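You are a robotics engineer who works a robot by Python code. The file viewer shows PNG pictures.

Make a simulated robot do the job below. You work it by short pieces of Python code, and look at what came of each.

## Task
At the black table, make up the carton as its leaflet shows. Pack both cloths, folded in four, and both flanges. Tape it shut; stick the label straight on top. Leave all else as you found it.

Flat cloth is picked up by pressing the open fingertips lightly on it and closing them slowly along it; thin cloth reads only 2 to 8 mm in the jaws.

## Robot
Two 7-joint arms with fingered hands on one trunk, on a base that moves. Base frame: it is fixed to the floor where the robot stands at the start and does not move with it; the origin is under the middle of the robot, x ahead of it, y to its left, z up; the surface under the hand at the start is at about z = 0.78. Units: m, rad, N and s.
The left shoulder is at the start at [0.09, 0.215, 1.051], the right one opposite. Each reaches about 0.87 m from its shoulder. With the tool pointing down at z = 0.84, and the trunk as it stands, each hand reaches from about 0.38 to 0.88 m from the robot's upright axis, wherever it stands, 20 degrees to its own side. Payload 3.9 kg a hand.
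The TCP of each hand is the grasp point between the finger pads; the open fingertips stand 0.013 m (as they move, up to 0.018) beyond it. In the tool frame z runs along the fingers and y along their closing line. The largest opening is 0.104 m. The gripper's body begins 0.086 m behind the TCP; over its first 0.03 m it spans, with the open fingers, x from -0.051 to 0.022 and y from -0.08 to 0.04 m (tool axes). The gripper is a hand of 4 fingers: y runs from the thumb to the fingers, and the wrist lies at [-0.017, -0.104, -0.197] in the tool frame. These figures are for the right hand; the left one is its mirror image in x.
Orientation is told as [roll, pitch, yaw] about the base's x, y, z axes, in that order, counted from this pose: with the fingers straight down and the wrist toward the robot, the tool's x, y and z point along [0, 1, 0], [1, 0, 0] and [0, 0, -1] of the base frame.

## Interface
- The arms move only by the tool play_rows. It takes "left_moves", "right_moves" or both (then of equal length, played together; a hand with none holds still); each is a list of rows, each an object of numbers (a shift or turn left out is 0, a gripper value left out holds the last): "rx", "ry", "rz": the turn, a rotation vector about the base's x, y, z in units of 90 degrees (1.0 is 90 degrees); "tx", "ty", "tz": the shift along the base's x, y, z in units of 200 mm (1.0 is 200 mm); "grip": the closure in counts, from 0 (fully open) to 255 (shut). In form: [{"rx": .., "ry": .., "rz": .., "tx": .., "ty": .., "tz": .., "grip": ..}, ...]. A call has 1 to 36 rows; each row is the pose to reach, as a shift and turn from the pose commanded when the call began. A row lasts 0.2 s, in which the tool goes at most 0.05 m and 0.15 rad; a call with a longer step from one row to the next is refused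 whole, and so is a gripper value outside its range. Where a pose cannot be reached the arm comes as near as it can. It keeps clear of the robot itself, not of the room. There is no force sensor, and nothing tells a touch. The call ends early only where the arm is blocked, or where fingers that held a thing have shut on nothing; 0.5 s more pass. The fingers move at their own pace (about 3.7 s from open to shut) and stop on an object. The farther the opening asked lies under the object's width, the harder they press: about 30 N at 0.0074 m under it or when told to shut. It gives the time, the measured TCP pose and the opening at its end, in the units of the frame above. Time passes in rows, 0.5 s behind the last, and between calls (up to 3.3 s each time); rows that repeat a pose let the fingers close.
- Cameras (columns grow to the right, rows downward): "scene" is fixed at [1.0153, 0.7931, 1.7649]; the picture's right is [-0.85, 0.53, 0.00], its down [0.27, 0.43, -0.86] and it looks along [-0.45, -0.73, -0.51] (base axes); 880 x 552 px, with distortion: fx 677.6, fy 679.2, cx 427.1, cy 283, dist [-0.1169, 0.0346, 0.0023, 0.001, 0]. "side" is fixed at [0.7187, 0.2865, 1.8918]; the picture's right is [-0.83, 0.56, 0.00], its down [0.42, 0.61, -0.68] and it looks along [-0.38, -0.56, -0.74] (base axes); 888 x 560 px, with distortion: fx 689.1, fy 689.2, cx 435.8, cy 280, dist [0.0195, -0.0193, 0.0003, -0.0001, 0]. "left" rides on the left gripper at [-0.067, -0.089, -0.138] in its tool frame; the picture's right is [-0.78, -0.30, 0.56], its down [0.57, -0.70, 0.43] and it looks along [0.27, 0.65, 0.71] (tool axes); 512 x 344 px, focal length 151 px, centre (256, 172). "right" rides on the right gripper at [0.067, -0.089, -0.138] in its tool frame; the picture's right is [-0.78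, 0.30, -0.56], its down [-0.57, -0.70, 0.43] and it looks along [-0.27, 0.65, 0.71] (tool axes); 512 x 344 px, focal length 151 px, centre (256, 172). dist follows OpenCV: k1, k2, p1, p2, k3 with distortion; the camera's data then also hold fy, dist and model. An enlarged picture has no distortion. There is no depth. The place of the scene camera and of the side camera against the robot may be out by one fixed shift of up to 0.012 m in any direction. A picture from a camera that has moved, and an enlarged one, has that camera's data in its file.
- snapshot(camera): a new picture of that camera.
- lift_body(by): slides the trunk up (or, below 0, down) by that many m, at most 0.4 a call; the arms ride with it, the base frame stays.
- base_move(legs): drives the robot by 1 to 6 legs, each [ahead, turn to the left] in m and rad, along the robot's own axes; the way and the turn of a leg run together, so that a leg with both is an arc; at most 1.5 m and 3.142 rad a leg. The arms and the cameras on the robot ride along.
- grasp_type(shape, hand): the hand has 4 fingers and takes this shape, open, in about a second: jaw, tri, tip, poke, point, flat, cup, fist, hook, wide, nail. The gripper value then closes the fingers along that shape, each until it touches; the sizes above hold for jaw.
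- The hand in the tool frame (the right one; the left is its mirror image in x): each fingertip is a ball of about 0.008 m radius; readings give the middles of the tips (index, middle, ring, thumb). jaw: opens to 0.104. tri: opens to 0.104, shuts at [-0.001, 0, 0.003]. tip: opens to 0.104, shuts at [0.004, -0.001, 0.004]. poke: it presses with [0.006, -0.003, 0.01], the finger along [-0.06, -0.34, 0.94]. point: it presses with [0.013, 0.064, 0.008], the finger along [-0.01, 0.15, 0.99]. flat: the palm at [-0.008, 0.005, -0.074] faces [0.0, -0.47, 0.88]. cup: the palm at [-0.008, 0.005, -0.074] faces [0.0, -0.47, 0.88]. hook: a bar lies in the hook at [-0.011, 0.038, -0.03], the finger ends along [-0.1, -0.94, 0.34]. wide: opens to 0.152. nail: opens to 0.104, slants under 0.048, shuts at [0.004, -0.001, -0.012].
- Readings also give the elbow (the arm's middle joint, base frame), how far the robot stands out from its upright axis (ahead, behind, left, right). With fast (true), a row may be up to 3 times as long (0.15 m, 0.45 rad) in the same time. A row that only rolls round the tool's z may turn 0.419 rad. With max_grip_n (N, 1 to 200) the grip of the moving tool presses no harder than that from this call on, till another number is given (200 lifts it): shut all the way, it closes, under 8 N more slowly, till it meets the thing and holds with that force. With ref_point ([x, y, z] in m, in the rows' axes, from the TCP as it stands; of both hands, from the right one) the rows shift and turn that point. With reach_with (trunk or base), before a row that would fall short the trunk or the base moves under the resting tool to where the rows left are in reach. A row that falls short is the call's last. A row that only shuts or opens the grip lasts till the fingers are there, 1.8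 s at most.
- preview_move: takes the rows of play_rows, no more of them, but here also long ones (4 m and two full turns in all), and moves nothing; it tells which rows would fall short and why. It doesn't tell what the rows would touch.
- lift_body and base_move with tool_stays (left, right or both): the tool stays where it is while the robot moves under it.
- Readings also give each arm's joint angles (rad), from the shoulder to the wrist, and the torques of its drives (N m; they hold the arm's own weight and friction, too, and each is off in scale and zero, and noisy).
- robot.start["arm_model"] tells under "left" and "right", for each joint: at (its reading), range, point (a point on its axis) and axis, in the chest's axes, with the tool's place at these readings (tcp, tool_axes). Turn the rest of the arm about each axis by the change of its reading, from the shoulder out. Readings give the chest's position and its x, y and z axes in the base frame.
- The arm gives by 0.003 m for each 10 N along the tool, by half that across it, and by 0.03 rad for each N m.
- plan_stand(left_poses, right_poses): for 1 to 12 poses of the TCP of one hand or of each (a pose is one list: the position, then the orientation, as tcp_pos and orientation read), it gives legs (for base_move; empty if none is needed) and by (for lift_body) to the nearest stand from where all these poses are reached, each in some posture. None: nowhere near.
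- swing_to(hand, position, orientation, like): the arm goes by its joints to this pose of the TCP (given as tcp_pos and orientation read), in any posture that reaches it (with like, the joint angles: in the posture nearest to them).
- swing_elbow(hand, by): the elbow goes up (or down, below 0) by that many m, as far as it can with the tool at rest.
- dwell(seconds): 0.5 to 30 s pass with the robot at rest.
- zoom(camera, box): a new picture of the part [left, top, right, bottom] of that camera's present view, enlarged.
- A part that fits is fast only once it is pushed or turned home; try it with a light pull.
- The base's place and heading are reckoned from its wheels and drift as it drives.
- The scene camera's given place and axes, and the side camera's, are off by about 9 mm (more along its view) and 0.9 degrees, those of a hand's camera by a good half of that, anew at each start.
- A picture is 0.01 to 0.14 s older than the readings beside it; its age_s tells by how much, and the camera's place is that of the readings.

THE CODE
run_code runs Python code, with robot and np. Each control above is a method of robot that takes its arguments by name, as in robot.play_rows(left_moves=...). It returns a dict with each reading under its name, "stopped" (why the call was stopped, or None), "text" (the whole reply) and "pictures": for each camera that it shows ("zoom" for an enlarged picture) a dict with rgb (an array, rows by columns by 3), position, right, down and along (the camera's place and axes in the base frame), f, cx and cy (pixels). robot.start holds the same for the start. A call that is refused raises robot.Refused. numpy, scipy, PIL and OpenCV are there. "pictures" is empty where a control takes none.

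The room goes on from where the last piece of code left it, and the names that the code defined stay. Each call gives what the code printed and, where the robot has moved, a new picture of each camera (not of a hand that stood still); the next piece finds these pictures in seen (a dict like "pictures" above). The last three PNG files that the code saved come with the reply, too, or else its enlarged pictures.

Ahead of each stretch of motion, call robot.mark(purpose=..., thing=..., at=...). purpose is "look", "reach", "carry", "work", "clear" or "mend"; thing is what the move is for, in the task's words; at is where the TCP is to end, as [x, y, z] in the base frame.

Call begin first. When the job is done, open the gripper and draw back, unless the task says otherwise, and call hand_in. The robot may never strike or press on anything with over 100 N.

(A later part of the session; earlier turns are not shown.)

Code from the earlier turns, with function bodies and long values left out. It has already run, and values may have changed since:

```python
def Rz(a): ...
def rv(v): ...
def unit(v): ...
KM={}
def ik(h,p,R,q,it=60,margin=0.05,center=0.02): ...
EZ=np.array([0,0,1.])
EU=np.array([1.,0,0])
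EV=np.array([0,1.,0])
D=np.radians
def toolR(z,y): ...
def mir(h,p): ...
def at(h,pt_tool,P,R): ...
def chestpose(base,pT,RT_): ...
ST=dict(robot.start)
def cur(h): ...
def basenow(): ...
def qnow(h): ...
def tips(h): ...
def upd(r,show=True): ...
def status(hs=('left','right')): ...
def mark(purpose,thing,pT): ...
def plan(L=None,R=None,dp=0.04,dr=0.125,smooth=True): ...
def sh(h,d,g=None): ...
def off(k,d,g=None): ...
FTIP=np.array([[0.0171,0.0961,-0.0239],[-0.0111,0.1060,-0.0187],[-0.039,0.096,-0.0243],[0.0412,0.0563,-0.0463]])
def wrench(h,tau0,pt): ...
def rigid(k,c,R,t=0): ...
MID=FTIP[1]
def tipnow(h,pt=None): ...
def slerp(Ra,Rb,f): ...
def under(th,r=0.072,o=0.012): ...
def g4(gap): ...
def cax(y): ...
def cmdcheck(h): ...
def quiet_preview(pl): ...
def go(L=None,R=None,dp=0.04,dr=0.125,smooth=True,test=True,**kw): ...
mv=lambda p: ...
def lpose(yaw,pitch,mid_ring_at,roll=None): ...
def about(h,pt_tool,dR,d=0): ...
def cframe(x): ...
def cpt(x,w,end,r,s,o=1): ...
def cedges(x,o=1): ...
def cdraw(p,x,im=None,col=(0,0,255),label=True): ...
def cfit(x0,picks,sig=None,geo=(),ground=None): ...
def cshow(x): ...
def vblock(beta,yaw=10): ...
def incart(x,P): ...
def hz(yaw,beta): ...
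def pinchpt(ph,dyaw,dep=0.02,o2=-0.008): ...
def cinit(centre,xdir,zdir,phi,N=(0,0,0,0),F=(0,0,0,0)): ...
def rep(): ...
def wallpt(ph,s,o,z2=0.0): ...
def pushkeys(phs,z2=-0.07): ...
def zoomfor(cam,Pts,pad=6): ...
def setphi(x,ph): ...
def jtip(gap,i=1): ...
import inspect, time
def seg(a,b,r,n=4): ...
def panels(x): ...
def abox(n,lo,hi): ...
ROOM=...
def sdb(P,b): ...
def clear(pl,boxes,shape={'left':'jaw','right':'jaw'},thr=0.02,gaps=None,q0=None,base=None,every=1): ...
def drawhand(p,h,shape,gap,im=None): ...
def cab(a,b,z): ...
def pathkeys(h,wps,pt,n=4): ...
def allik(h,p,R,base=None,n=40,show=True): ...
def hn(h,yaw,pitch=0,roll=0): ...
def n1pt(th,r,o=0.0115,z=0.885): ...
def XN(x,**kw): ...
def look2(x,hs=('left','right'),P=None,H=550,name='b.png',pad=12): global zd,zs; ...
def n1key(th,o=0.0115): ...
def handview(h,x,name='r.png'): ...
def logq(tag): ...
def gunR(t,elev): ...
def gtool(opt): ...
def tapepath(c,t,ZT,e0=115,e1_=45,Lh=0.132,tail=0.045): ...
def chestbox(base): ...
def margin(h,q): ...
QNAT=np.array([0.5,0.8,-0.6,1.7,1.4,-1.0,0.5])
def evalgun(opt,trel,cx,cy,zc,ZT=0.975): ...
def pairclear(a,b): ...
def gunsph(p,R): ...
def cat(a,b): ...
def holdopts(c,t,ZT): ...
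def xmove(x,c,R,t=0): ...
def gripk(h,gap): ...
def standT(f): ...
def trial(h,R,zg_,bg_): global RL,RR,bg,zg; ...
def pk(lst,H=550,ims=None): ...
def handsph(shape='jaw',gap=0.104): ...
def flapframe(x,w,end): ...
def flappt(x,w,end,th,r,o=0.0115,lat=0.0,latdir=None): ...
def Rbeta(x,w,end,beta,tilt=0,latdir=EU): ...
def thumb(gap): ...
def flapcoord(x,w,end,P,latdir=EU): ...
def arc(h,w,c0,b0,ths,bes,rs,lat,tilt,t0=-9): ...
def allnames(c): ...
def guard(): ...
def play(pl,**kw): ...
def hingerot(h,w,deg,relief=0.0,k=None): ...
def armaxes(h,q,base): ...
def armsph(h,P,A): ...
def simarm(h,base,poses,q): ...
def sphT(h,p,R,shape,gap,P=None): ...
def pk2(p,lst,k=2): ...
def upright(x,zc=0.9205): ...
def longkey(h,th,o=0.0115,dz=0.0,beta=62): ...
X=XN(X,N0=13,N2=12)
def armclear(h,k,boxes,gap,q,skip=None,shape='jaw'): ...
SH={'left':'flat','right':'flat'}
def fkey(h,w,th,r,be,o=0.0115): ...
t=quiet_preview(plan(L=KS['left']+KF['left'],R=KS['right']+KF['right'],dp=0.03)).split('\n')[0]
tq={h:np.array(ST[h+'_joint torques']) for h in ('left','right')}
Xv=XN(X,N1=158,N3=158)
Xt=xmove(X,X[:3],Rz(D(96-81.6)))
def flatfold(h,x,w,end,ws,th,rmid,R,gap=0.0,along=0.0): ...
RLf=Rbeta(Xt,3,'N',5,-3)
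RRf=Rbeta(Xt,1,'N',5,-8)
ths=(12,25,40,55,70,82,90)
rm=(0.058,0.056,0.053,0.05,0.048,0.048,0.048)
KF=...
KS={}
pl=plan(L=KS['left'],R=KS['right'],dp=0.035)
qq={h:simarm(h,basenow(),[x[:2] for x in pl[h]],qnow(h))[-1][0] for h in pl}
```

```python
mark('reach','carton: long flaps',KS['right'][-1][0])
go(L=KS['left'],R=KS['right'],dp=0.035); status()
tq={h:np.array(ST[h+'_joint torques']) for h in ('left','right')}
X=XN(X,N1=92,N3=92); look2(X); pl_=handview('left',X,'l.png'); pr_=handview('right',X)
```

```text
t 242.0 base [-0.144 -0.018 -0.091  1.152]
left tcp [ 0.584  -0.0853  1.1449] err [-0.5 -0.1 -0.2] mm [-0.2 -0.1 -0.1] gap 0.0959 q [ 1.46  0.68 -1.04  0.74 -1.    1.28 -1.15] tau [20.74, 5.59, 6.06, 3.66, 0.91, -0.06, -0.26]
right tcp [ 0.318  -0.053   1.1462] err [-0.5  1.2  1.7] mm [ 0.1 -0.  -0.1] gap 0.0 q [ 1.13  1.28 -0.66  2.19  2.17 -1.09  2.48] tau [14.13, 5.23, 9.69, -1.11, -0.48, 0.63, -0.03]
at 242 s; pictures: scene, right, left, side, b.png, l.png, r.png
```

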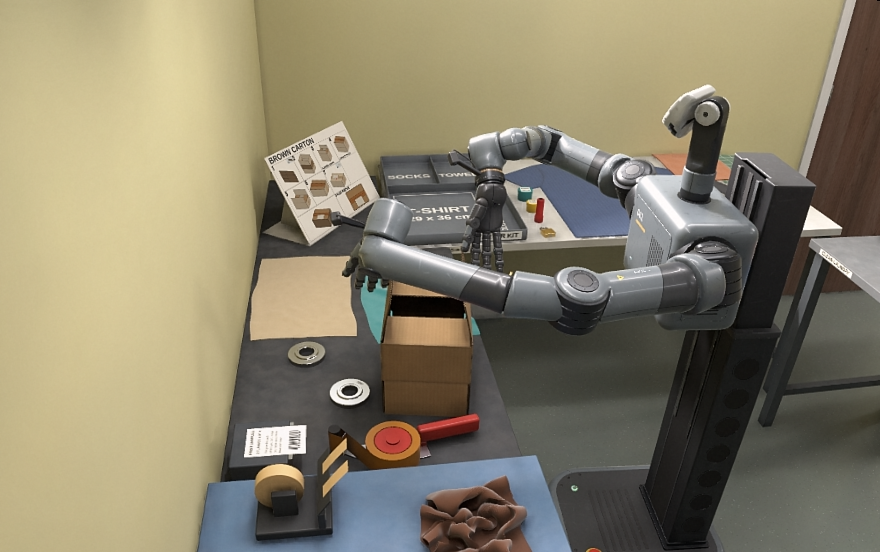

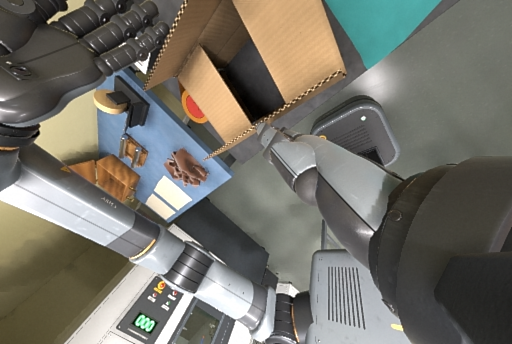

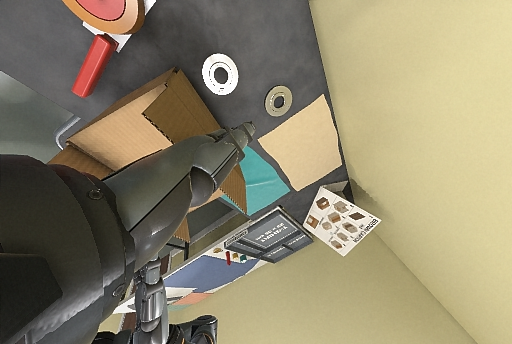

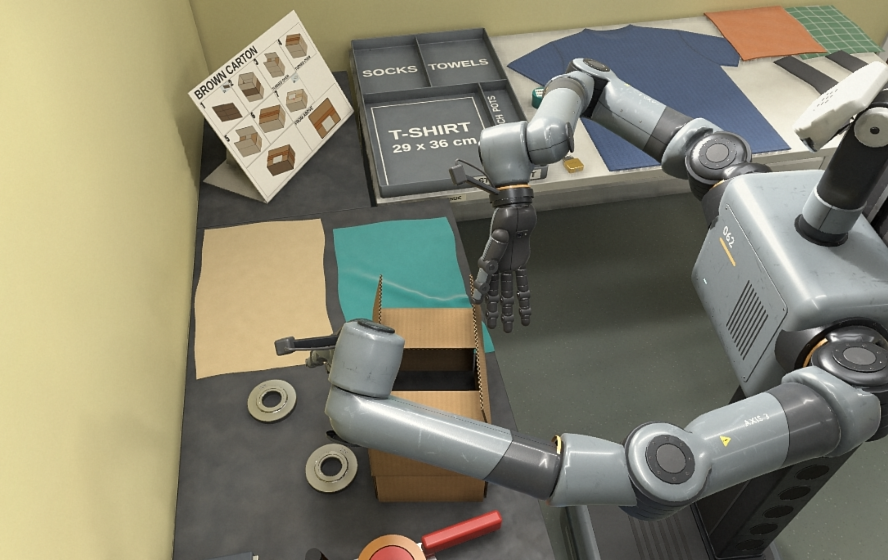

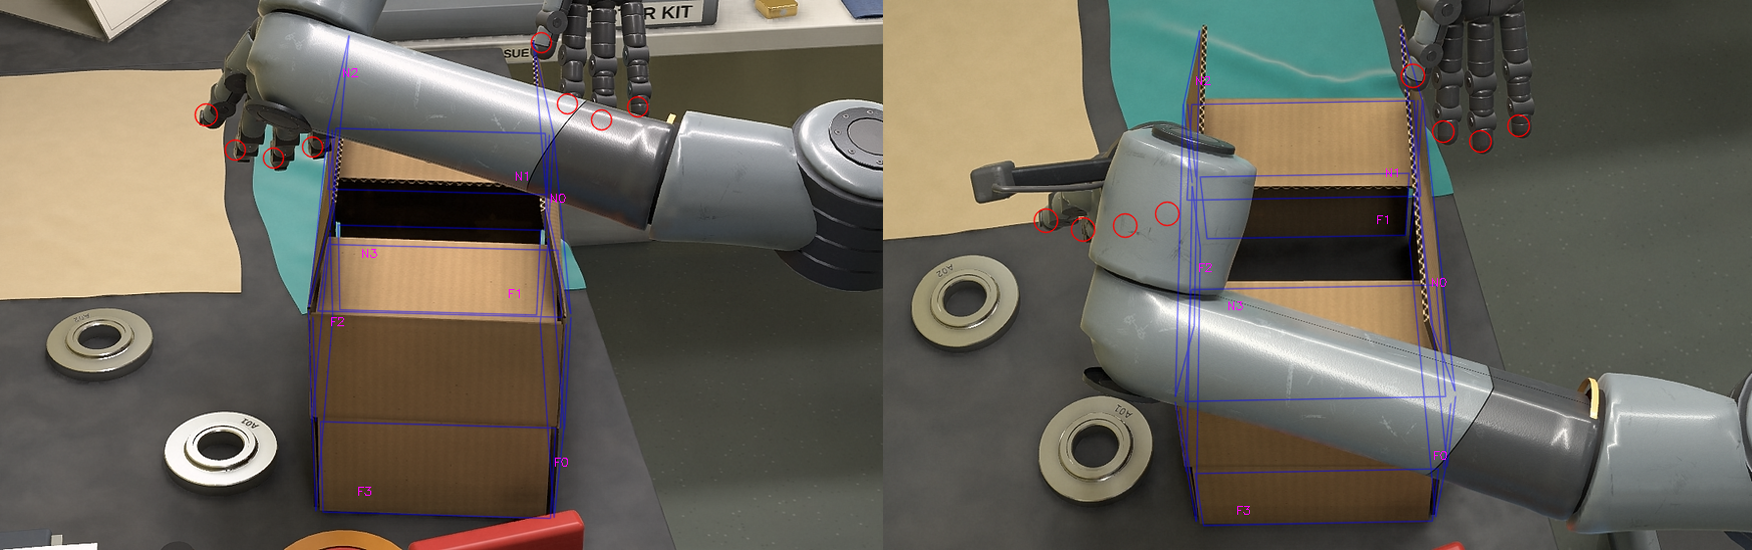

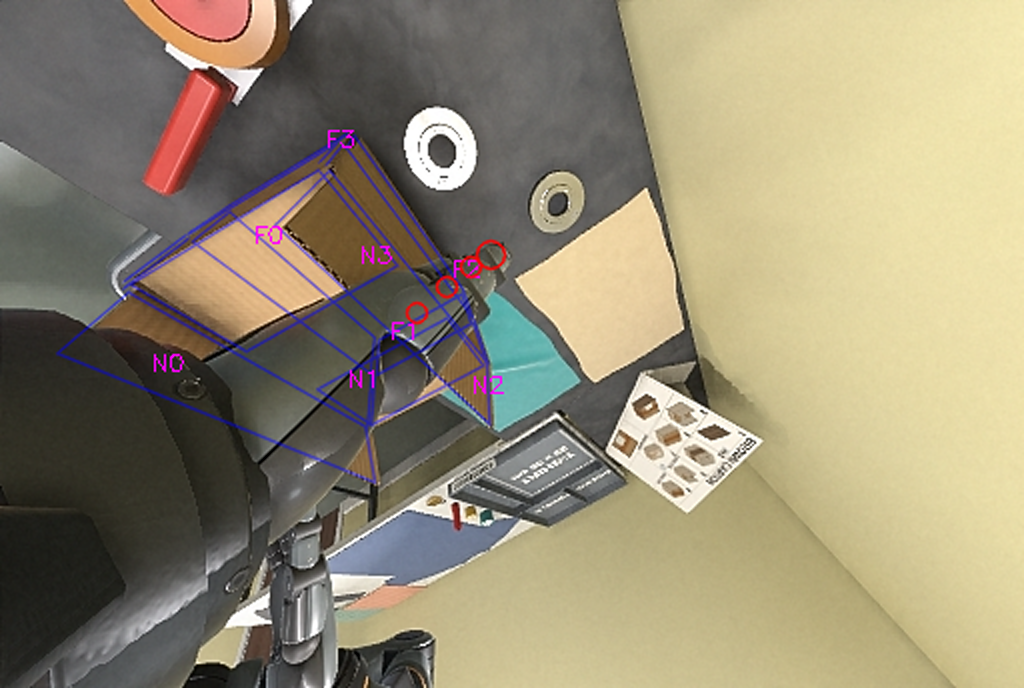

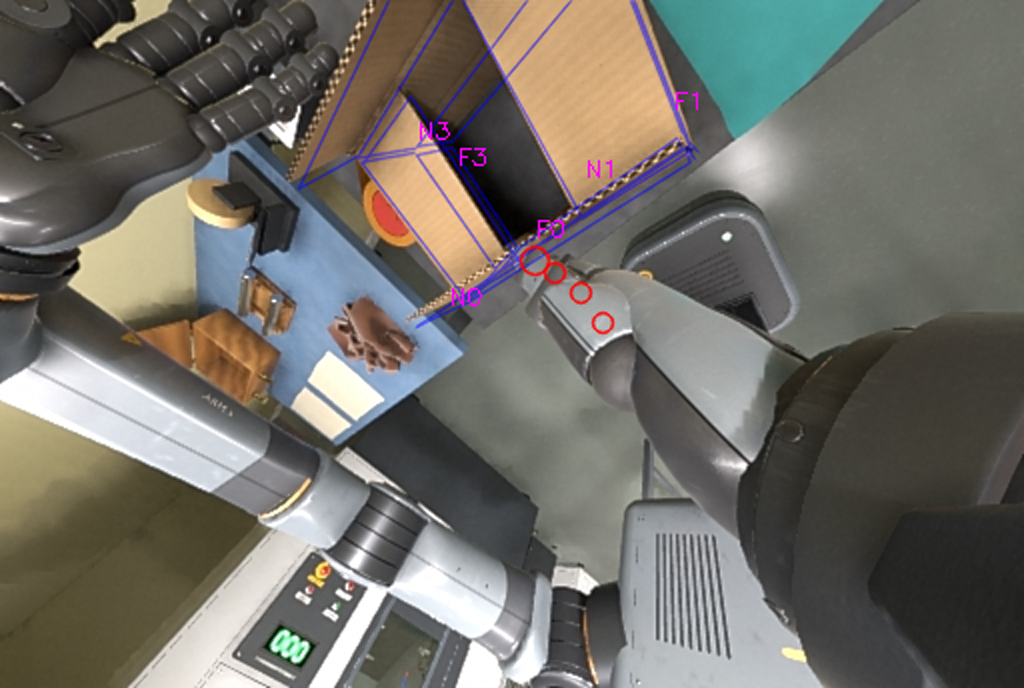

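```python
rm=(0.056,0.052,0.047,0.043,0.042,0.044,0.046)
KF={'left':[flatfold('left',Xt,2,'N',3,t,r,RLf) for t,r in zip(ths,rm)],'right':[flatfold('right',Xt,0,'N',1,t,r,RRf) for t,r in zip(ths,rm)]}
mark('work','carton: fold the long flaps in',KF['right'][3][0])
go(L=KF['left'][:4],R=KF['right'][:4],dp=0.012); status()
for h,i in (('left',2),('right',0)): print(h,'force',wrench(h,tq[h],tips(h)[i]),ST[h+'_fingertips'])
Xv=XN(X,N0=50,N2=50); look2(Xv)
```

```text
t 243.9 base [-0.145 -0.018 -0.091  1.152]
left tcp [ 0.5233 -0.0911  1.1209] err [0.  0.6 2.1] mm [ 0.2 -0.6 -0.1] gap 0.0959 q [ 1.32  0.86 -1.01  1.17 -1.06  1.14 -0.97] tau [16.95, 2.11, 6.37, 4.74, 1.29, 1.19, -0.04]
right tcp [ 0.3785 -0.0465  1.1166] err [-1.5  1.2  2. ] mm [-0.4  0.5 -0.2] gap 0.0959 q [ 1.16  1.11 -0.77  1.98  2.07 -1.14  2.4 ] tau [14.4, 5.04, 9.59, -1.03, -1.24, 1.0, -0.23]
left force [-5.0243 -0.9949 -2.6524] [[-0.0173, 0.0956, -0.0248], [0.0113, 0.1063, -0.0192], [0.0385, 0.0949, -0.0221], [-0.0408, 0.0558, -0.0464]]
right force [ 3.4698  0.6281 -1.2544] [[0.0163, 0.0934, -0.0215], [-0.011, 0.1059, -0.0188], [-0.038, 0.0943, -0.0198], [0.041, 0.0558, -0.0463]]
at 244 s; pictures: scene, right, left, side, b.png
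```

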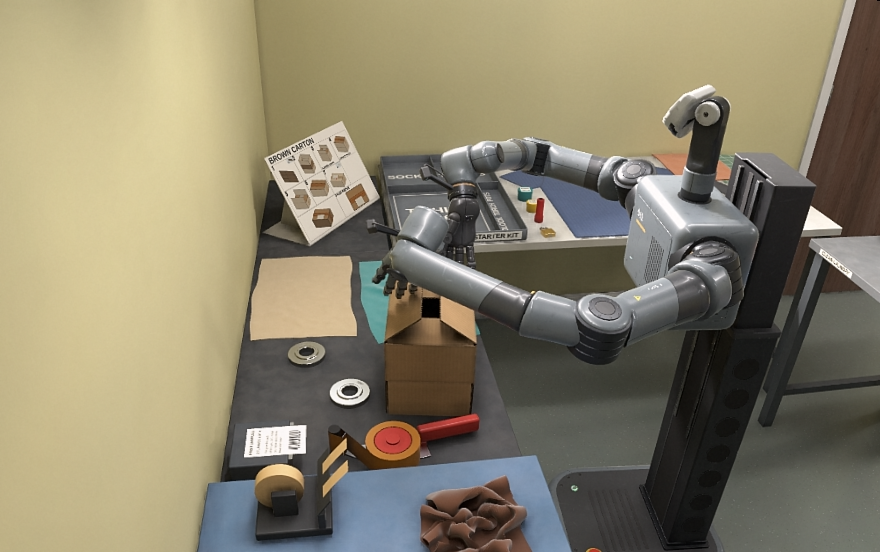

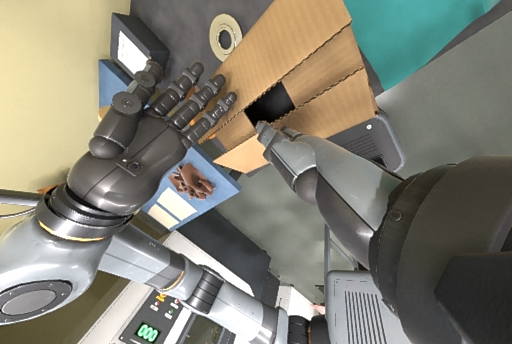

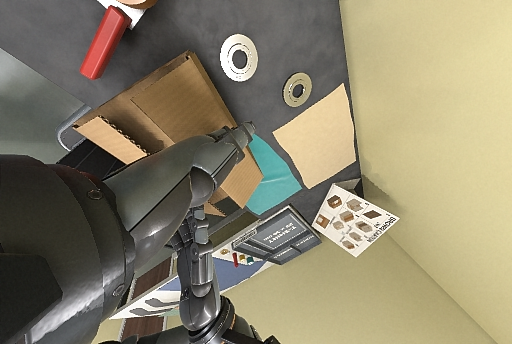

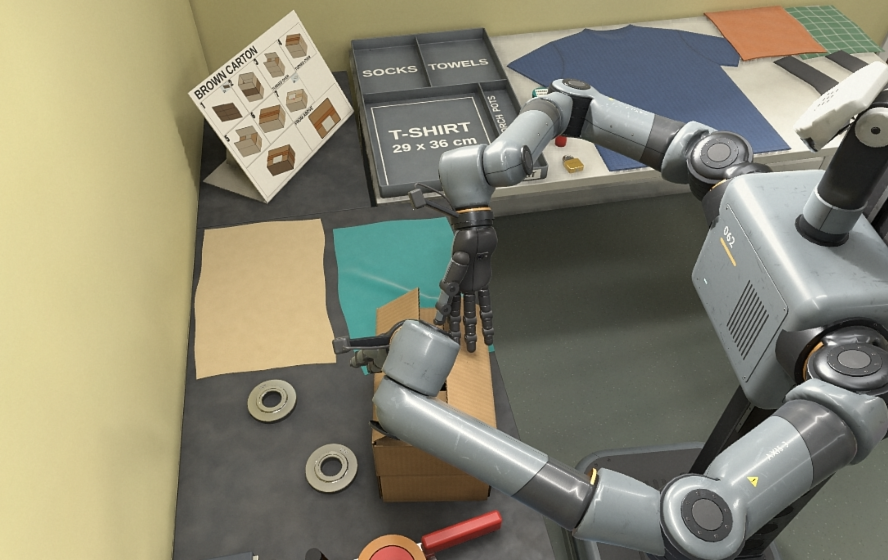

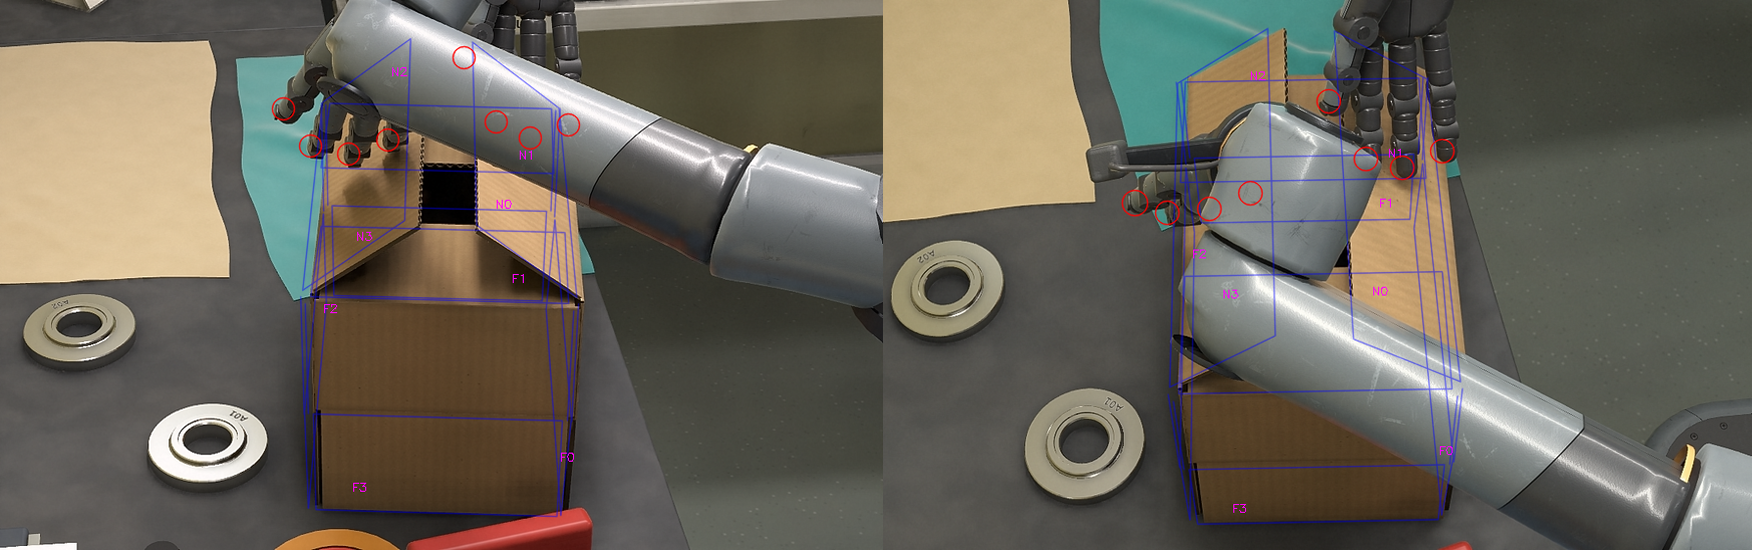

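```python
sft=np.array([-0.005,0,0]); X[:3]+=sft
kl=[off(k,sft) for k in KF['left'][4:]]; kr=[off(k,sft) for k in KF['right'][4:]]
mark('work','carton: fold the long flaps flat',kr[-1][0])
go(L=kl,R=kr,dp=0.012); status()
for h,i in (('left',1),('right',1)): print(h,'force',wrench(h,tq[h],tips(h)[i]),tips(h)[1])
Xv=XN(X,N0=90,N2=90,N1=90,N3=90); look2(Xv); pr_=handview('right',Xv)
```

```text
t 245.4 base [-0.146 -0.018 -0.093  1.152]
left tcp [ 0.4951 -0.0933  1.0925] err [-1.   0.8  3.6] mm [ 0.2 -0.6 -0. ] gap 0.0959 q [ 1.24  0.92 -1.01  1.33 -1.09  1.06 -0.92] tau [15.03, 2.79, 5.81, 4.54, 0.74, 1.0, -0.17]
right tcp [ 0.3921 -0.0444  1.0936] err [-2.   1.3  4.6] mm [-0.4  0.4 -0.1] gap 0.0 q [ 1.14  1.07 -0.8   1.93  2.04 -1.12  2.36] tau [13.95, 4.79, 7.98, -0.6, -1.24, 0.44, -0.18]
left force [-2.7427 -1.1517 -5.0133] [ 0.4887 -0.0677  0.9908]
right force [ 2.6053  0.0788 -4.0285] [ 0.3965 -0.0688  0.9937]
at 245 s; pictures: scene, right, left, side, b.png, r.png
```

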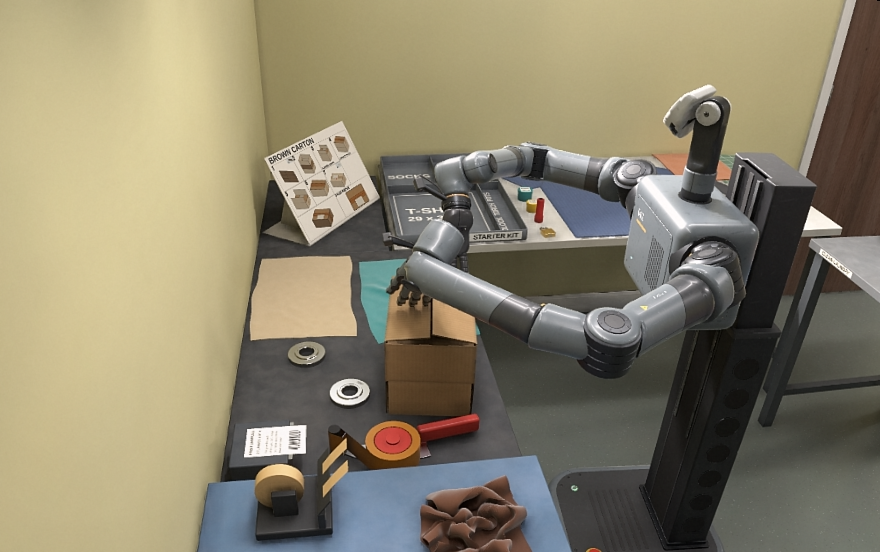

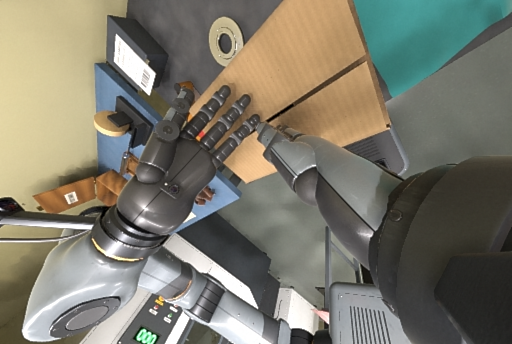

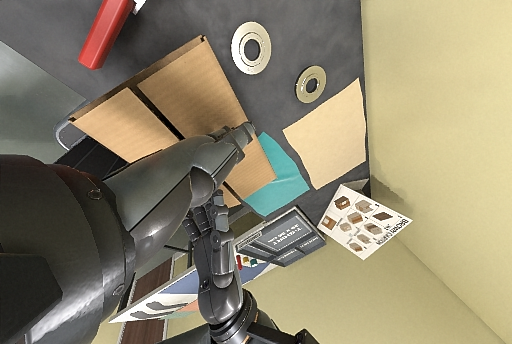

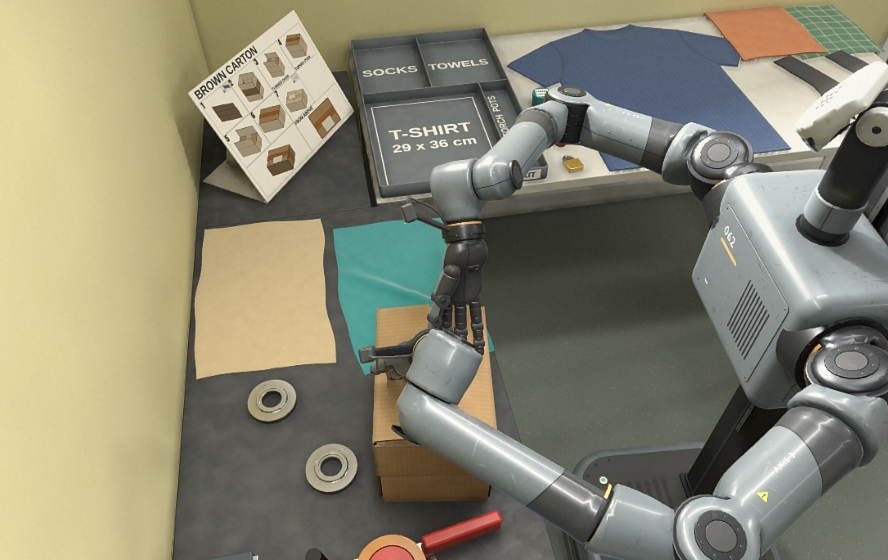

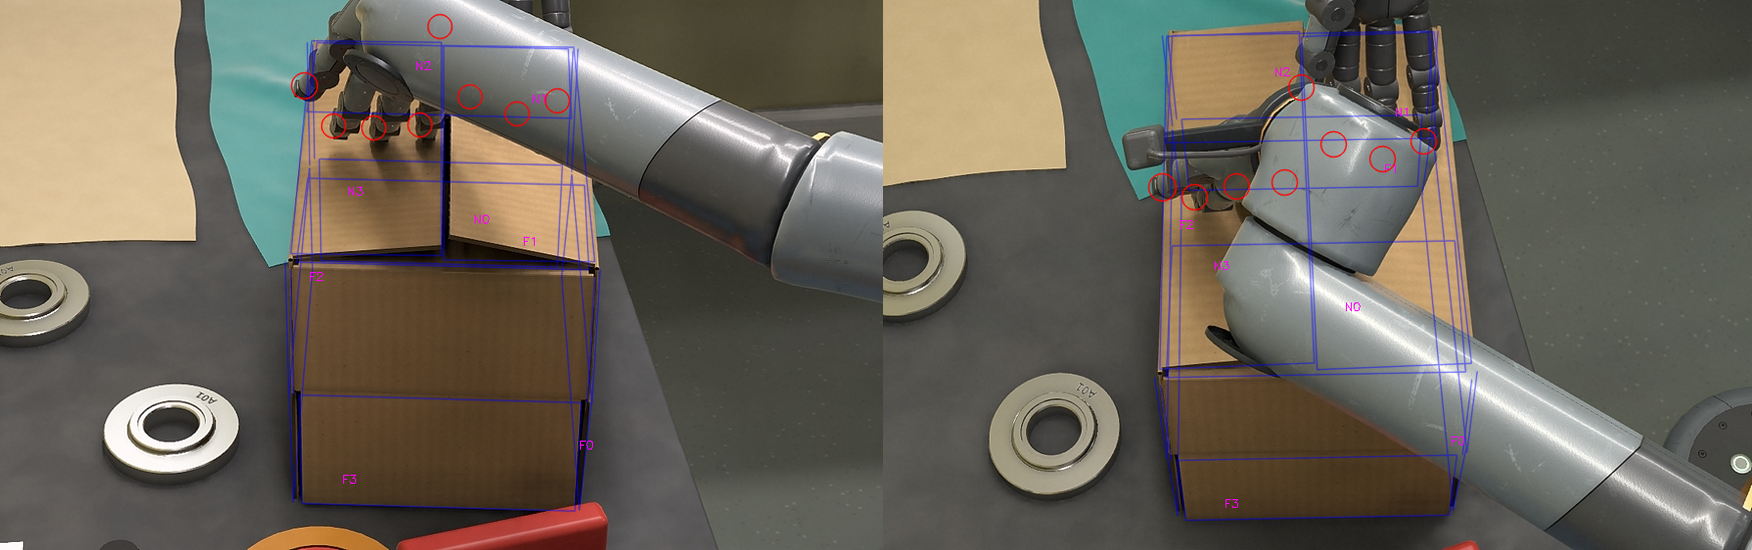

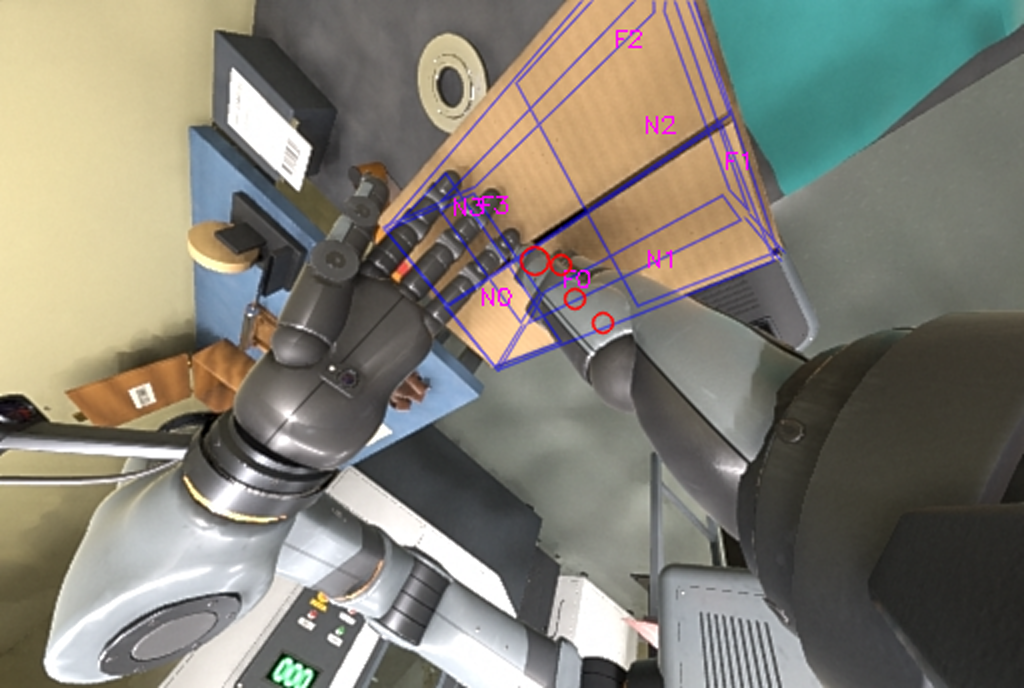

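```python
kl=sh('left',[0,0,-0.007]); kr=sh('right',[0,0,-0.011])
mark('work','carton: fold the long flaps flat',kr[0])
go(L=[kl],R=[kr],dp=0.008,test=False)
for h in ('left','right'): print(h,'force',wrench(h,tq[h],tips(h)[1]),tips(h)[1])
look2(Xv)
GO=np.array([0.6635,0.132,0.809]); GA=np.degrees(np.arctan2(0.018,0.132)); GR0=Rz(D(GA))
def gtool(psi,a=-0.19):
    return np.array([a,0.0215,0.0]),toolR([np.sin(D(psi)),0,-np.cos(D(psi))],[0,-1,0])
def bestik(h,base,k,seeds):
    best=None
    for s in seeds:
        q,ep,er,P=ik(h,*chestpose(base,*k[:2]),np.array(s,float),it=70,center=0.05)
        sc=margin(h,q)-50*ep-5*er
        if best is None or sc>best[0]: best=(sc,q)
    return simarm(h,base,[k[:2]],best[1])[0]
Xr=XN(X,N0=52,N2=52,N1=88,N3=88)
for psi in (0,15,25):
    pt,Rt=gtool(psi); k=(GO+GR0@pt,GR0@Rt); out=[]
    for bx,by in ((-0.1,-0.02),(-0.06,-0.02),(-0.06,0.03),(-0.02,0.03)):
        for hd in (0,15,30):
            for zc in (1.15,1.25):
                base=(bx,by,D(hd),zc); r=bestik('right',base,k,[QNAT,[1.5,0.6,-1.2,1.0,1.6,-1.2,2.4]])
                if r[1]>0.001: continue
                C_,rr,N=sphT('right',*k,'jaw',0.045,r[3]); m=min(((sdb(C_,b)-rr).min(),b[0],N[(sdb(C_,b)-rr).argmin()]) for b in panels(Xr)+ROOM[1:]+chestbox(base)[:0])
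                out.append((round(float(margin('right',r[0])),2),bx,by,hd,zc,round(float(m[0]),3),m[1]+m[2],np.round(r[0],1).tolist()))
    print('psi',psi,len(out))
    for o in sorted(out,reverse=True)[:7]: print('  ',o)
```

```text
left force [-1.2482 -1.2115 -6.0921] [ 0.488  -0.0677  0.984 ]
right force [-0.1653 -1.822  -8.606 ] [ 0.3979 -0.0666  0.984 ]
psi 0 8
   (0.17, -0.06, 0.03, 0, 1.15, 0.002, 'F3f2', [1.6, -0.1, -1.7, 1.0, 1.5, -1.8, 2.8])
   (0.15, -0.1, -0.02, 15, 1.15, 0.002, 'F3f2', [1.5, 0.1, -1.8, 1.0, 1.6, -1.8, 2.8])
   (0.13, -0.02, 0.03, 0, 1.25, 0.002, 'F3f2', [1.3, -0.2, -1.7, 0.9, 1.2, -1.8, 2.9])
   (0.11, -0.06, -0.02, 15, 1.25, 0.002, 'F3f2', [1.3, 0.0, -1.7, 0.9, 1.3, -1.7, 2.9])
   (0.07, -0.06, 0.03, 15, 1.25, 0.002, 'F3f2', [1.1, 0.2, -1.5, 1.2, 1.1, -1.8, 2.9])
   (0.06, -0.1, -0.02, 30, 1.25, 0.002, 'F3f2', [0.9, 0.4, -1.1, 1.1, 0.8, -1.9, 2.8])
   (0.05, -0.02, 0.03, 0, 1.15, 0.002, 'F3f2', [1.4, 0.0, -1.5, 1.2, 1.3, -1.9, 3.0])
psi 15 13
   (0.18, -0.1, -0.02, 15, 1.25, -0.002, 'F3f2', [0.9, -0.1, -1.2, 0.8, 0.4, -1.8, 2.8])
   (0.16, -0.06, 0.03, 0, 1.25, -0.002, 'F3f2', [1.0, -0.2, -1.4, 0.9, 0.5, -1.8, 2.8])
   (0.13, -0.06, -0.02, 15, 1.25, -0.002, 'F3f2', [0.6, -0.3, -0.7, 0.8, -0.3, -1.9, 2.6])
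   (0.1, -0.06, 0.03, 30, 1.25, -0.002, 'F3f2', [0.2, -0.1, -0.4, 1.3, -0.7, -1.9, 2.4])
   (0.1, -0.1, -0.02, 30, 1.25, -0.002, 'F3f2', [0.5, -0.1, -0.5, 1.1, -0.4, -1.9, 2.5])
   (0.09, -0.06, 0.03, 15, 1.25, -0.002, 'F3f2', [0.5, -0.2, -0.7, 1.1, -0.4, -1.9, 2.5])
   (0.09, -0.1, -0.02, 0, 1.15, -0.002, 'F3f2', [1.4, -0.3, -1.5, 0.7, 1.0, -1.8, 2.8])
psi 25 19
   (0.2, -0.06, 0.03, 30, 1.25, -0.003, 'F3f2', [0.1, -0.1, -0.4, 1.4, -0.8, -1.8, 2.5])
   (0.2, -0.06, 0.03, 15, 1.25, -0.003, 'F3f2', [0.4, -0.2, -0.7, 1.1, -0.6, -1.8, 2.6])
   (0.19, -0.1, -0.02, 30, 1.25, -0.003, 'F3f2', [0.4, -0.1, -0.4, 1.1, -0.6, -1.8, 2.6])
   (0.19, -0.1, -0.02, 15, 1.25, -0.003, 'F3f2', [0.7, -0.2, -0.9, 0.8, -0.1, -1.8, 2.8])
   (0.18, -0.02, 0.03, 30, 1.25, -0.003, 'F3f2', [0.0, -0.2, -0.5, 1.5, -0.9, -1.8, 2.5])
   (0.17, -0.02, 0.03, 15, 1.25, -0.003, 'F3f2', [0.2, -0.2, -0.7, 1.2, -0.7, -1.8, 2.6])
   (0.17, -0.06, -0.02, 30, 1.25, -0.003, 'F3f2', [0.3, -0.2, -0.5, 1.2, -0.7, -1.8, 2.6])
at 246 s; pictures: scene, right, left, side, b.png
```

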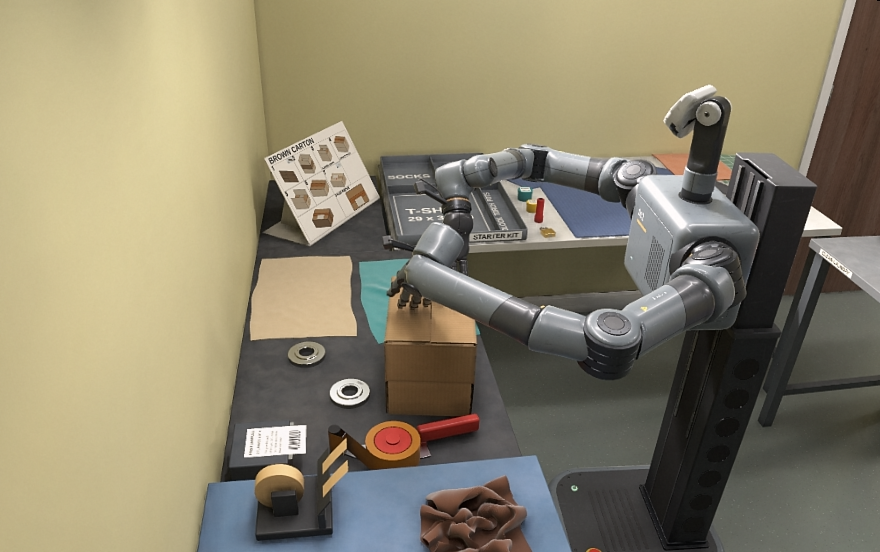

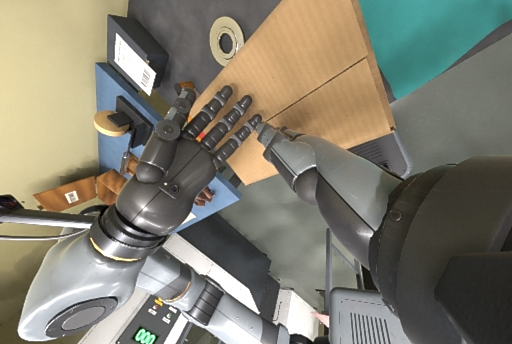

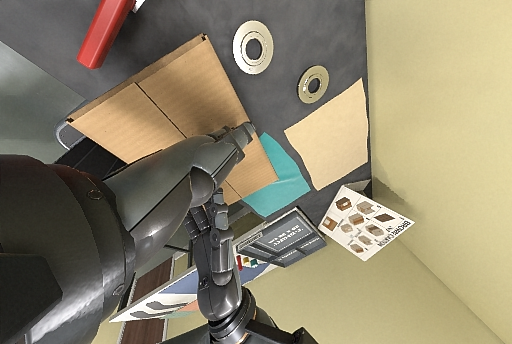

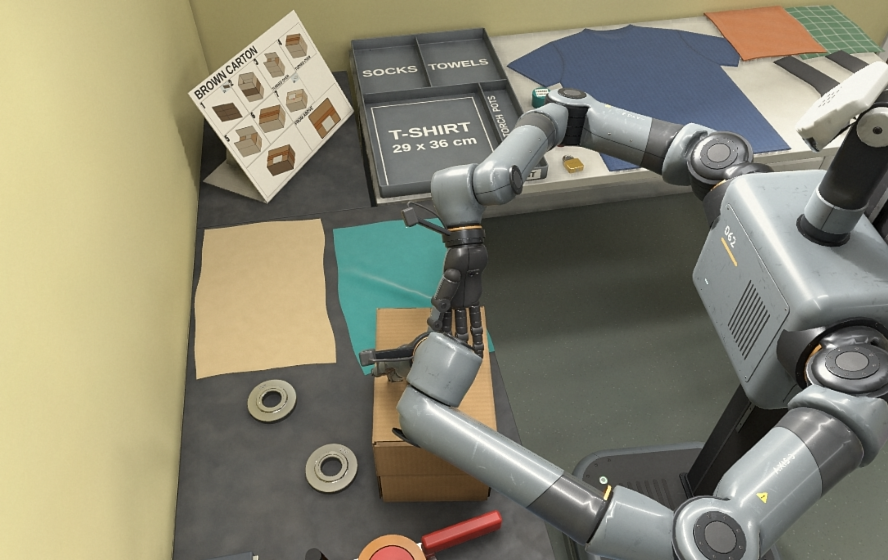

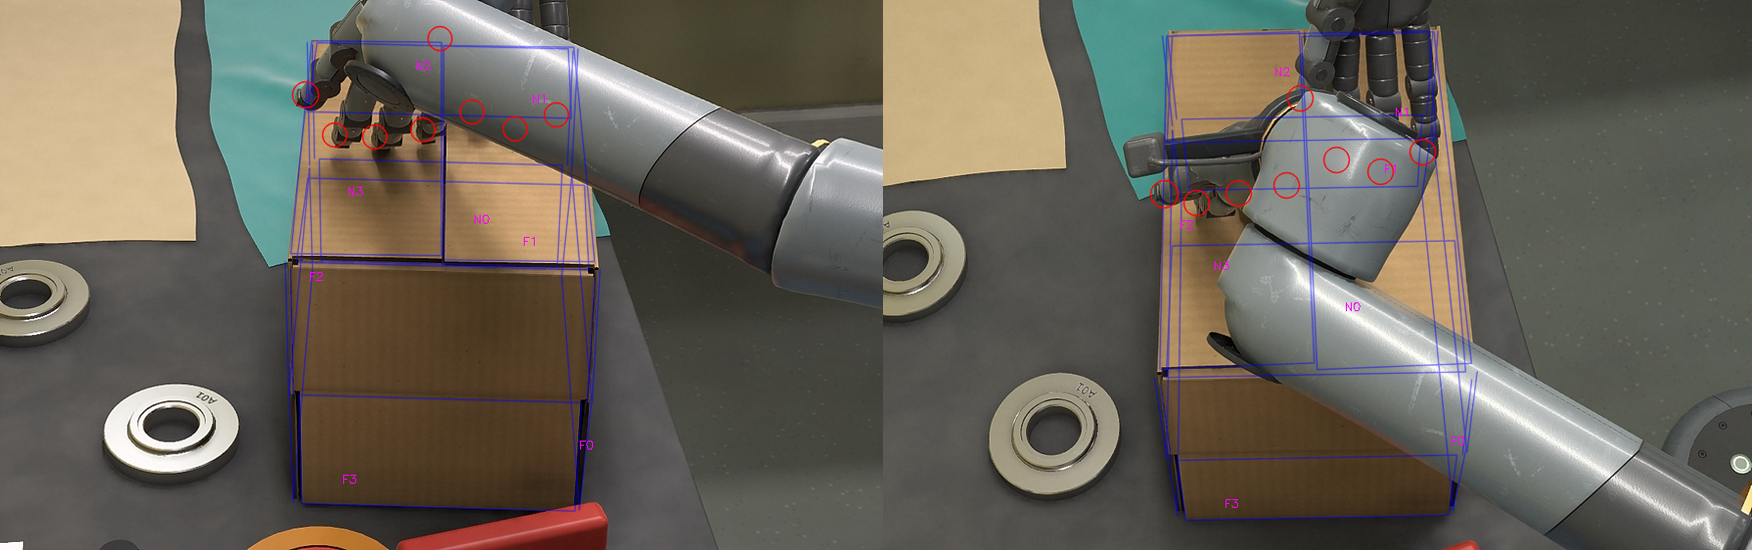

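```python
Xc=XN(X,N0=90,N2=90,N1=90,N3=90); cc=np.r_[X[:2],0]; tl=-rv(X[3:6])[:,0]; tl[2]=0; tl=unit(tl); lat=np.cross(tl,EZ); print(cc,tl,lat)
def evalL(base,psi,ZT=0.975,e0=112,a=-0.208):
    pt,Rt=gtool(psi,a); gp=tapepath(cc,tl,ZT,e0=e0); poses=[(p+R@pt,R@Rt) for p,R in gp]; m_=4
    q=ik('left',*chestpose(base,*poses[m_]),QNAT,it=60)[0]
    res=simarm('left',base,poses[:m_][::-1],q)[::-1]+simarm('left',base,poses[m_:],q)
    err=max(r[1] for r in res); m=min(margin('left',r[0]) for r in res); cl=1; SS=[]
    for (p,R),k,r in zip(gp,poses,res):
        S=cat(gunsph(p,R),sphT('left',*k,'jaw',0.025,r[3])); SS.append(S)
        for b in chestbox(base): cl=min(cl,(sdb(S[0][:-4],b)-S[1][:-4]).min())
    k=(GO+GR0@pt,GR0@Rt); rp=bestik('left',base,k,[QNAT])
    return err,m,cl,rp,res,SS
t0=time.time(); out=[]
for psi in (0,20):
  for bx in (-0.1,-0.04,0.02):
    for by in (-0.18,-0.26,-0.34):
      for hd in (-15,0,15):
        for zc in (1.15,1.28):
            base=(bx,by,D(hd),zc); err,m,cl,rp,res,SS=evalL(base,psi)
            if err<0.002 and rp[1]<0.002: out.append((round(float(min(m/4,cl,margin('left',rp[0])/4)),3),psi,bx,by,hd,zc,round(float(m),2),round(float(cl),3),round(float(margin('left',rp[0])),2),round(float(max(r[0][5] for r in res)),2)))
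for o in sorted(out,reverse=True)[:22]: print(o)
print(len(out),time.time()-t0)
```

```text
[ 0.4442 -0.0699  0.    ] [0.1457 0.9893 0.    ] [ 0.9893 -0.1457  0.    ]
(0.028, 0, -0.04, -0.34, 15, 1.15, 0.11, 0.037, 0.44, -1.39)
(0.024, 0, -0.1, -0.34, 15, 1.15, 0.33, 0.024, 0.32, -1.3)
(0.023, 20, -0.1, -0.34, 0, 1.28, 0.12, 0.023, 0.86, -1.36)
(0.023, 0, -0.1, -0.34, 0, 1.15, 0.09, 0.084, 0.44, -1.34)
(0.022, 0, -0.1, -0.26, 15, 1.15, 0.17, 0.022, 0.51, -1.33)
(0.018, 20, -0.1, -0.26, 0, 1.15, 0.07, 0.022, 0.84, -1.81)
(0.018, 20, -0.1, -0.34, 15, 1.15, 0.07, 0.05, 0.7, -1.51)
(0.016, 20, -0.1, -0.34, 0, 1.15, 0.07, 0.023, 0.78, -1.66)
(0.015, 20, -0.1, -0.26, 15, 1.15, 0.06, 0.047, 0.83, -1.63)
(0.014, 20, -0.1, -0.18, -15, 1.15, 0.06, 0.018, 0.55, -1.85)
(0.014, 0, -0.1, -0.26, 0, 1.15, 0.17, 0.014, 0.57, -1.43)
(0.012, 0, -0.1, -0.18, 15, 1.15, 0.05, 0.022, 0.6, -1.34)
(0.012, 0, -0.1, -0.18, 0, 1.15, 0.12, 0.012, 0.67, -1.42)
(0.007, 20, -0.04, -0.34, 15, 1.28, 0.13, 0.007, 0.85, -1.37)
(0.007, 20, -0.1, -0.34, 15, 1.28, 0.31, 0.007, 0.63, -1.29)
(0.006, 20, -0.04, -0.34, 15, 1.15, 0.06, 0.006, 0.74, -1.74)
(-0.002, 0, -0.04, -0.26, 15, 1.15, 0.16, -0.002, 0.54, -1.43)
(-0.004, 20, -0.1, -0.26, 0, 1.28, 0.17, -0.004, 1.03, -1.42)
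(-0.005, 0, -0.04, -0.18, 15, 1.15, 0.05, -0.005, 0.64, -1.42)
(-0.01, 20, -0.1, -0.26, 15, 1.28, 0.13, -0.01, 0.95, -1.34)
(-0.012, 20, -0.04, -0.26, 0, 1.15, 0.05, -0.012, 0.64, -1.87)
(-0.012, 0, -0.04, -0.18, 0, 1.15, 0.05, -0.012, 0.7, -1.48)
36 4.862288236618042
at 246 s; pictures: none, as the robot has not moved
```

```python
def evalL2(base,psi,tyaw,e0=105,a=-0.208,c=None):
    t=np.array([np.cos(D(tyaw)),np.sin(D(tyaw)),0]); c=cc if c is None else c
    pt,Rt=gtool(psi,a); gp=tapepath(c,t,0.975,e0=e0); poses=[(p+R@pt,R@Rt) for p,R in gp]; m_=4
    q=ik('left',*chestpose(base,*poses[m_]),QNAT,it=60)[0]
    res=simarm('left',base,poses[:m_][::-1],q)[::-1]+simarm('left',base,poses[m_:],q)
    err=max(r[1] for r in res); ms=[margin('left',r[0]) for r in res]; cl=1; SS=[]
    for (p,R),k,r in zip(gp,poses,res):
        S=cat(gunsph(p,R),sphT('left',*k,'jaw',0.025,r[3])); SS.append(S)
        for b in chestbox(base): cl=min(cl,(sdb(S[0][:-4],b)-S[1][:-4]).min())
    i=int(np.argmin(ms)); lim=KM['left']['lim']; j=int(np.argmin(np.minimum(res[i][0]-lim[:,0],lim[:,1]-res[i][0])))
    return err,ms[i],cl,'%d:j%d'%(i,j+1),res,SS
t0=time.time()
for trel in (45,60,72,82,95):
    out=[]
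    for psi in (0,20):
      for cx in (0.5,0.56,0.62,0.68):
        for cy in (0.0,0.1,0.2,0.3):
            for zc in (1.12,1.26):
                err,m,cl,w,res,SS=evalL2((0,0,0,zc),psi,trel,c=np.array([cx,cy,0]))
                if err<0.002: out.append((round(float(min(m/5,cl)),3),psi,cx,cy,zc,round(float(m),2),round(float(cl),3),w))
    print(trel,len(out))
    for o in sorted(out,reverse=True)[:4]: print('   ',o)
print(time.time()-t0)
```

```text
45 28
    (0.062, 0, 0.68, 0.1, 1.12, 0.31, 0.075, '2:j4')
    (0.058, 0, 0.68, 0.0, 1.12, 0.42, 0.058, '1:j2')
    (0.055, 0, 0.62, 0.0, 1.12, 0.41, 0.055, '3:j4')
    (0.048, 20, 0.68, 0.0, 1.26, 0.47, 0.048, '1:j2')
60 47
    (0.079, 20, 0.68, 0.2, 1.26, 0.4, 0.08, '3:j4')
    (0.078, 0, 0.68, 0.2, 1.12, 0.39, 0.083, '2:j4')
    (0.064, 0, 0.68, 0.1, 1.12, 0.44, 0.064, '1:j2')
    (0.057, 0, 0.62, 0.1, 1.12, 0.38, 0.057, '3:j4')
72 47
    (0.091, 0, 0.68, 0.3, 1.12, 0.45, 0.092, '3:j4')
    (0.089, 20, 0.68, 0.3, 1.26, 0.45, 0.099, '3:j4')
    (0.071, 0, 0.68, 0.2, 1.12, 0.5, 0.071, '1:j2')
    (0.063, 0, 0.62, 0.2, 1.12, 0.36, 0.063, '4:j4')
82 41
    (0.08, 0, 0.68, 0.3, 1.12, 0.53, 0.08, '0:j7')
    (0.076, 0, 0.62, 0.3, 1.12, 0.38, 0.079, '4:j4')
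    (0.075, 0, 0.68, 0.2, 1.12, 0.37, 0.08, '1:j2')
    (0.073, 20, 0.68, 0.3, 1.26, 0.37, 0.073, '2:j6')
95 32
    (0.084, 0, 0.68, 0.3, 1.12, 0.42, 0.094, '1:j2')
    (0.071, 0, 0.62, 0.3, 1.12, 0.42, 0.071, '2:j6')
    (0.062, 20, 0.68, 0.3, 1.26, 0.31, 0.08, '2:j6')
    (0.047, 0, 0.68, 0.2, 1.12, 0.24, 0.101, '1:j2')
10.804577112197876
at 246 s; pictures: none, as the robot has not moved
```

```python
def evalR(base,psi,seed,ZT=0.975,e0=112,a=-0.19,c=None,t=None):
    c=cc if c is None else c; t=tl if t is None else t
    pt,Rt=gtool(psi,a); gp=tapepath(c,t,ZT,e0=e0); poses=[(p+R@pt,R@Rt) for p,R in gp]; m_=4
    q=ik('right',*chestpose(base,*poses[m_]),np.array(seed,float),it=70,center=0.04)[0]
    res=simarm('right',base,poses[:m_][::-1],q)[::-1]+simarm('right',base,poses[m_:],q)
    err=max(r[1] for r in res); ms=[margin('right',r[0]) for r in res]; cl=1; SS=[]
    for (p,R),k,r in zip(gp,poses,res):
        S=cat(gunsph(p,R),sphT('right',*k,'jaw',0.025,r[3])); SS.append(S)
        for b in chestbox(base): cl=min(cl,(sdb(S[0][:-4],b)-S[1][:-4]).min())
    i=int(np.argmin(ms)); lim=KM['right']['lim']; j=int(np.argmin(np.minimum(res[i][0]-lim[:,0],lim[:,1]-res[i][0])))
    return err,ms[i],cl,'%d:j%d'%(i,j+1),res,SS
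base=(-0.12,-0.01,D(-12),1.25)
for psi in (0,20):
    pt,Rt=gtool(psi); gp=tapepath(cc,tl,0.975); k=(gp[4][0]+gp[4][1]@pt,gp[4][1]@Rt); print('psi',psi)
    for m,q,P in allik('right',*k,base=base,n=30,show=False)[:5]:
        err,mm,cl,w,res,SS=evalR(base,psi,q); print('  err %.3f m %.2f cl %.3f %s'%(err,mm,cl,w),np.round(res[0][0],1),np.round(res[4][0],1),np.round(res[-1][0],1))
```

```text
psi 0
  err 0.000 m 0.30 cl 0.129 3:j4 [-0.1  0.4 -0.1  1.9 -1.   0.5  0.2] [ 1.1  0.9 -1.3  2.2 -0.2 -0.8 -0.1] [ 1.6 -0.  -1.6  1.3  0.3 -1.1 -0.5]
  err 0.000 m 0.05 cl 0.079 5:j5 [-0.1  0.3 -0.1  1.9 -1.1  0.5  0.3] [ 0.4  0.2 -0.4  2.1 -2.8  0.9  1.5] [ 1.7 -0.1 -1.4  1.2 -2.7  1.   2.3]
psi 20
  err 0.000 m 0.18 cl 0.132 8:j2 [ 1.1  1.7 -1.5  2.  -2.  -0.5  2.5] [ 1.1  0.8 -0.8  2.  -2.4  1.   2.4] [ 1.7 -0.2 -1.3  0.9 -2.4  1.1  2.3]
  err 0.000 m 0.06 cl 0.059 7:j2 [-0.   0.3  0.1  2.3  1.2 -1.  -1.7] [ 0.6  0.1 -0.7  2.1  0.1 -1.3 -1.2] [ 1.3 -0.3 -1.2  1.   0.3 -1.3 -0.8]
  err 0.000 m 0.21 cl 0.123 3:j4 [ 0.   1.1 -0.3  2.  -0.6  0.2  0.5] [ 1.6  1.  -1.6  2.2  0.3 -0.8  0.1] [ 1.9 -0.2 -1.7  1.2  0.9 -1.1 -0.4]
  err 0.123 m 0.05 cl -0.053 0:j5 [ 0.4  1.6 -0.6  2.1 -2.8 -0.2 -3. ] [ 2.4  0.8 -2.   2.  -2.6  0.5 -2.7] [ 2.9 -0.4 -2.5  1.2 -1.4  0.2 -3. ]
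at 246 s; pictures: none, as the robot has not moved
```

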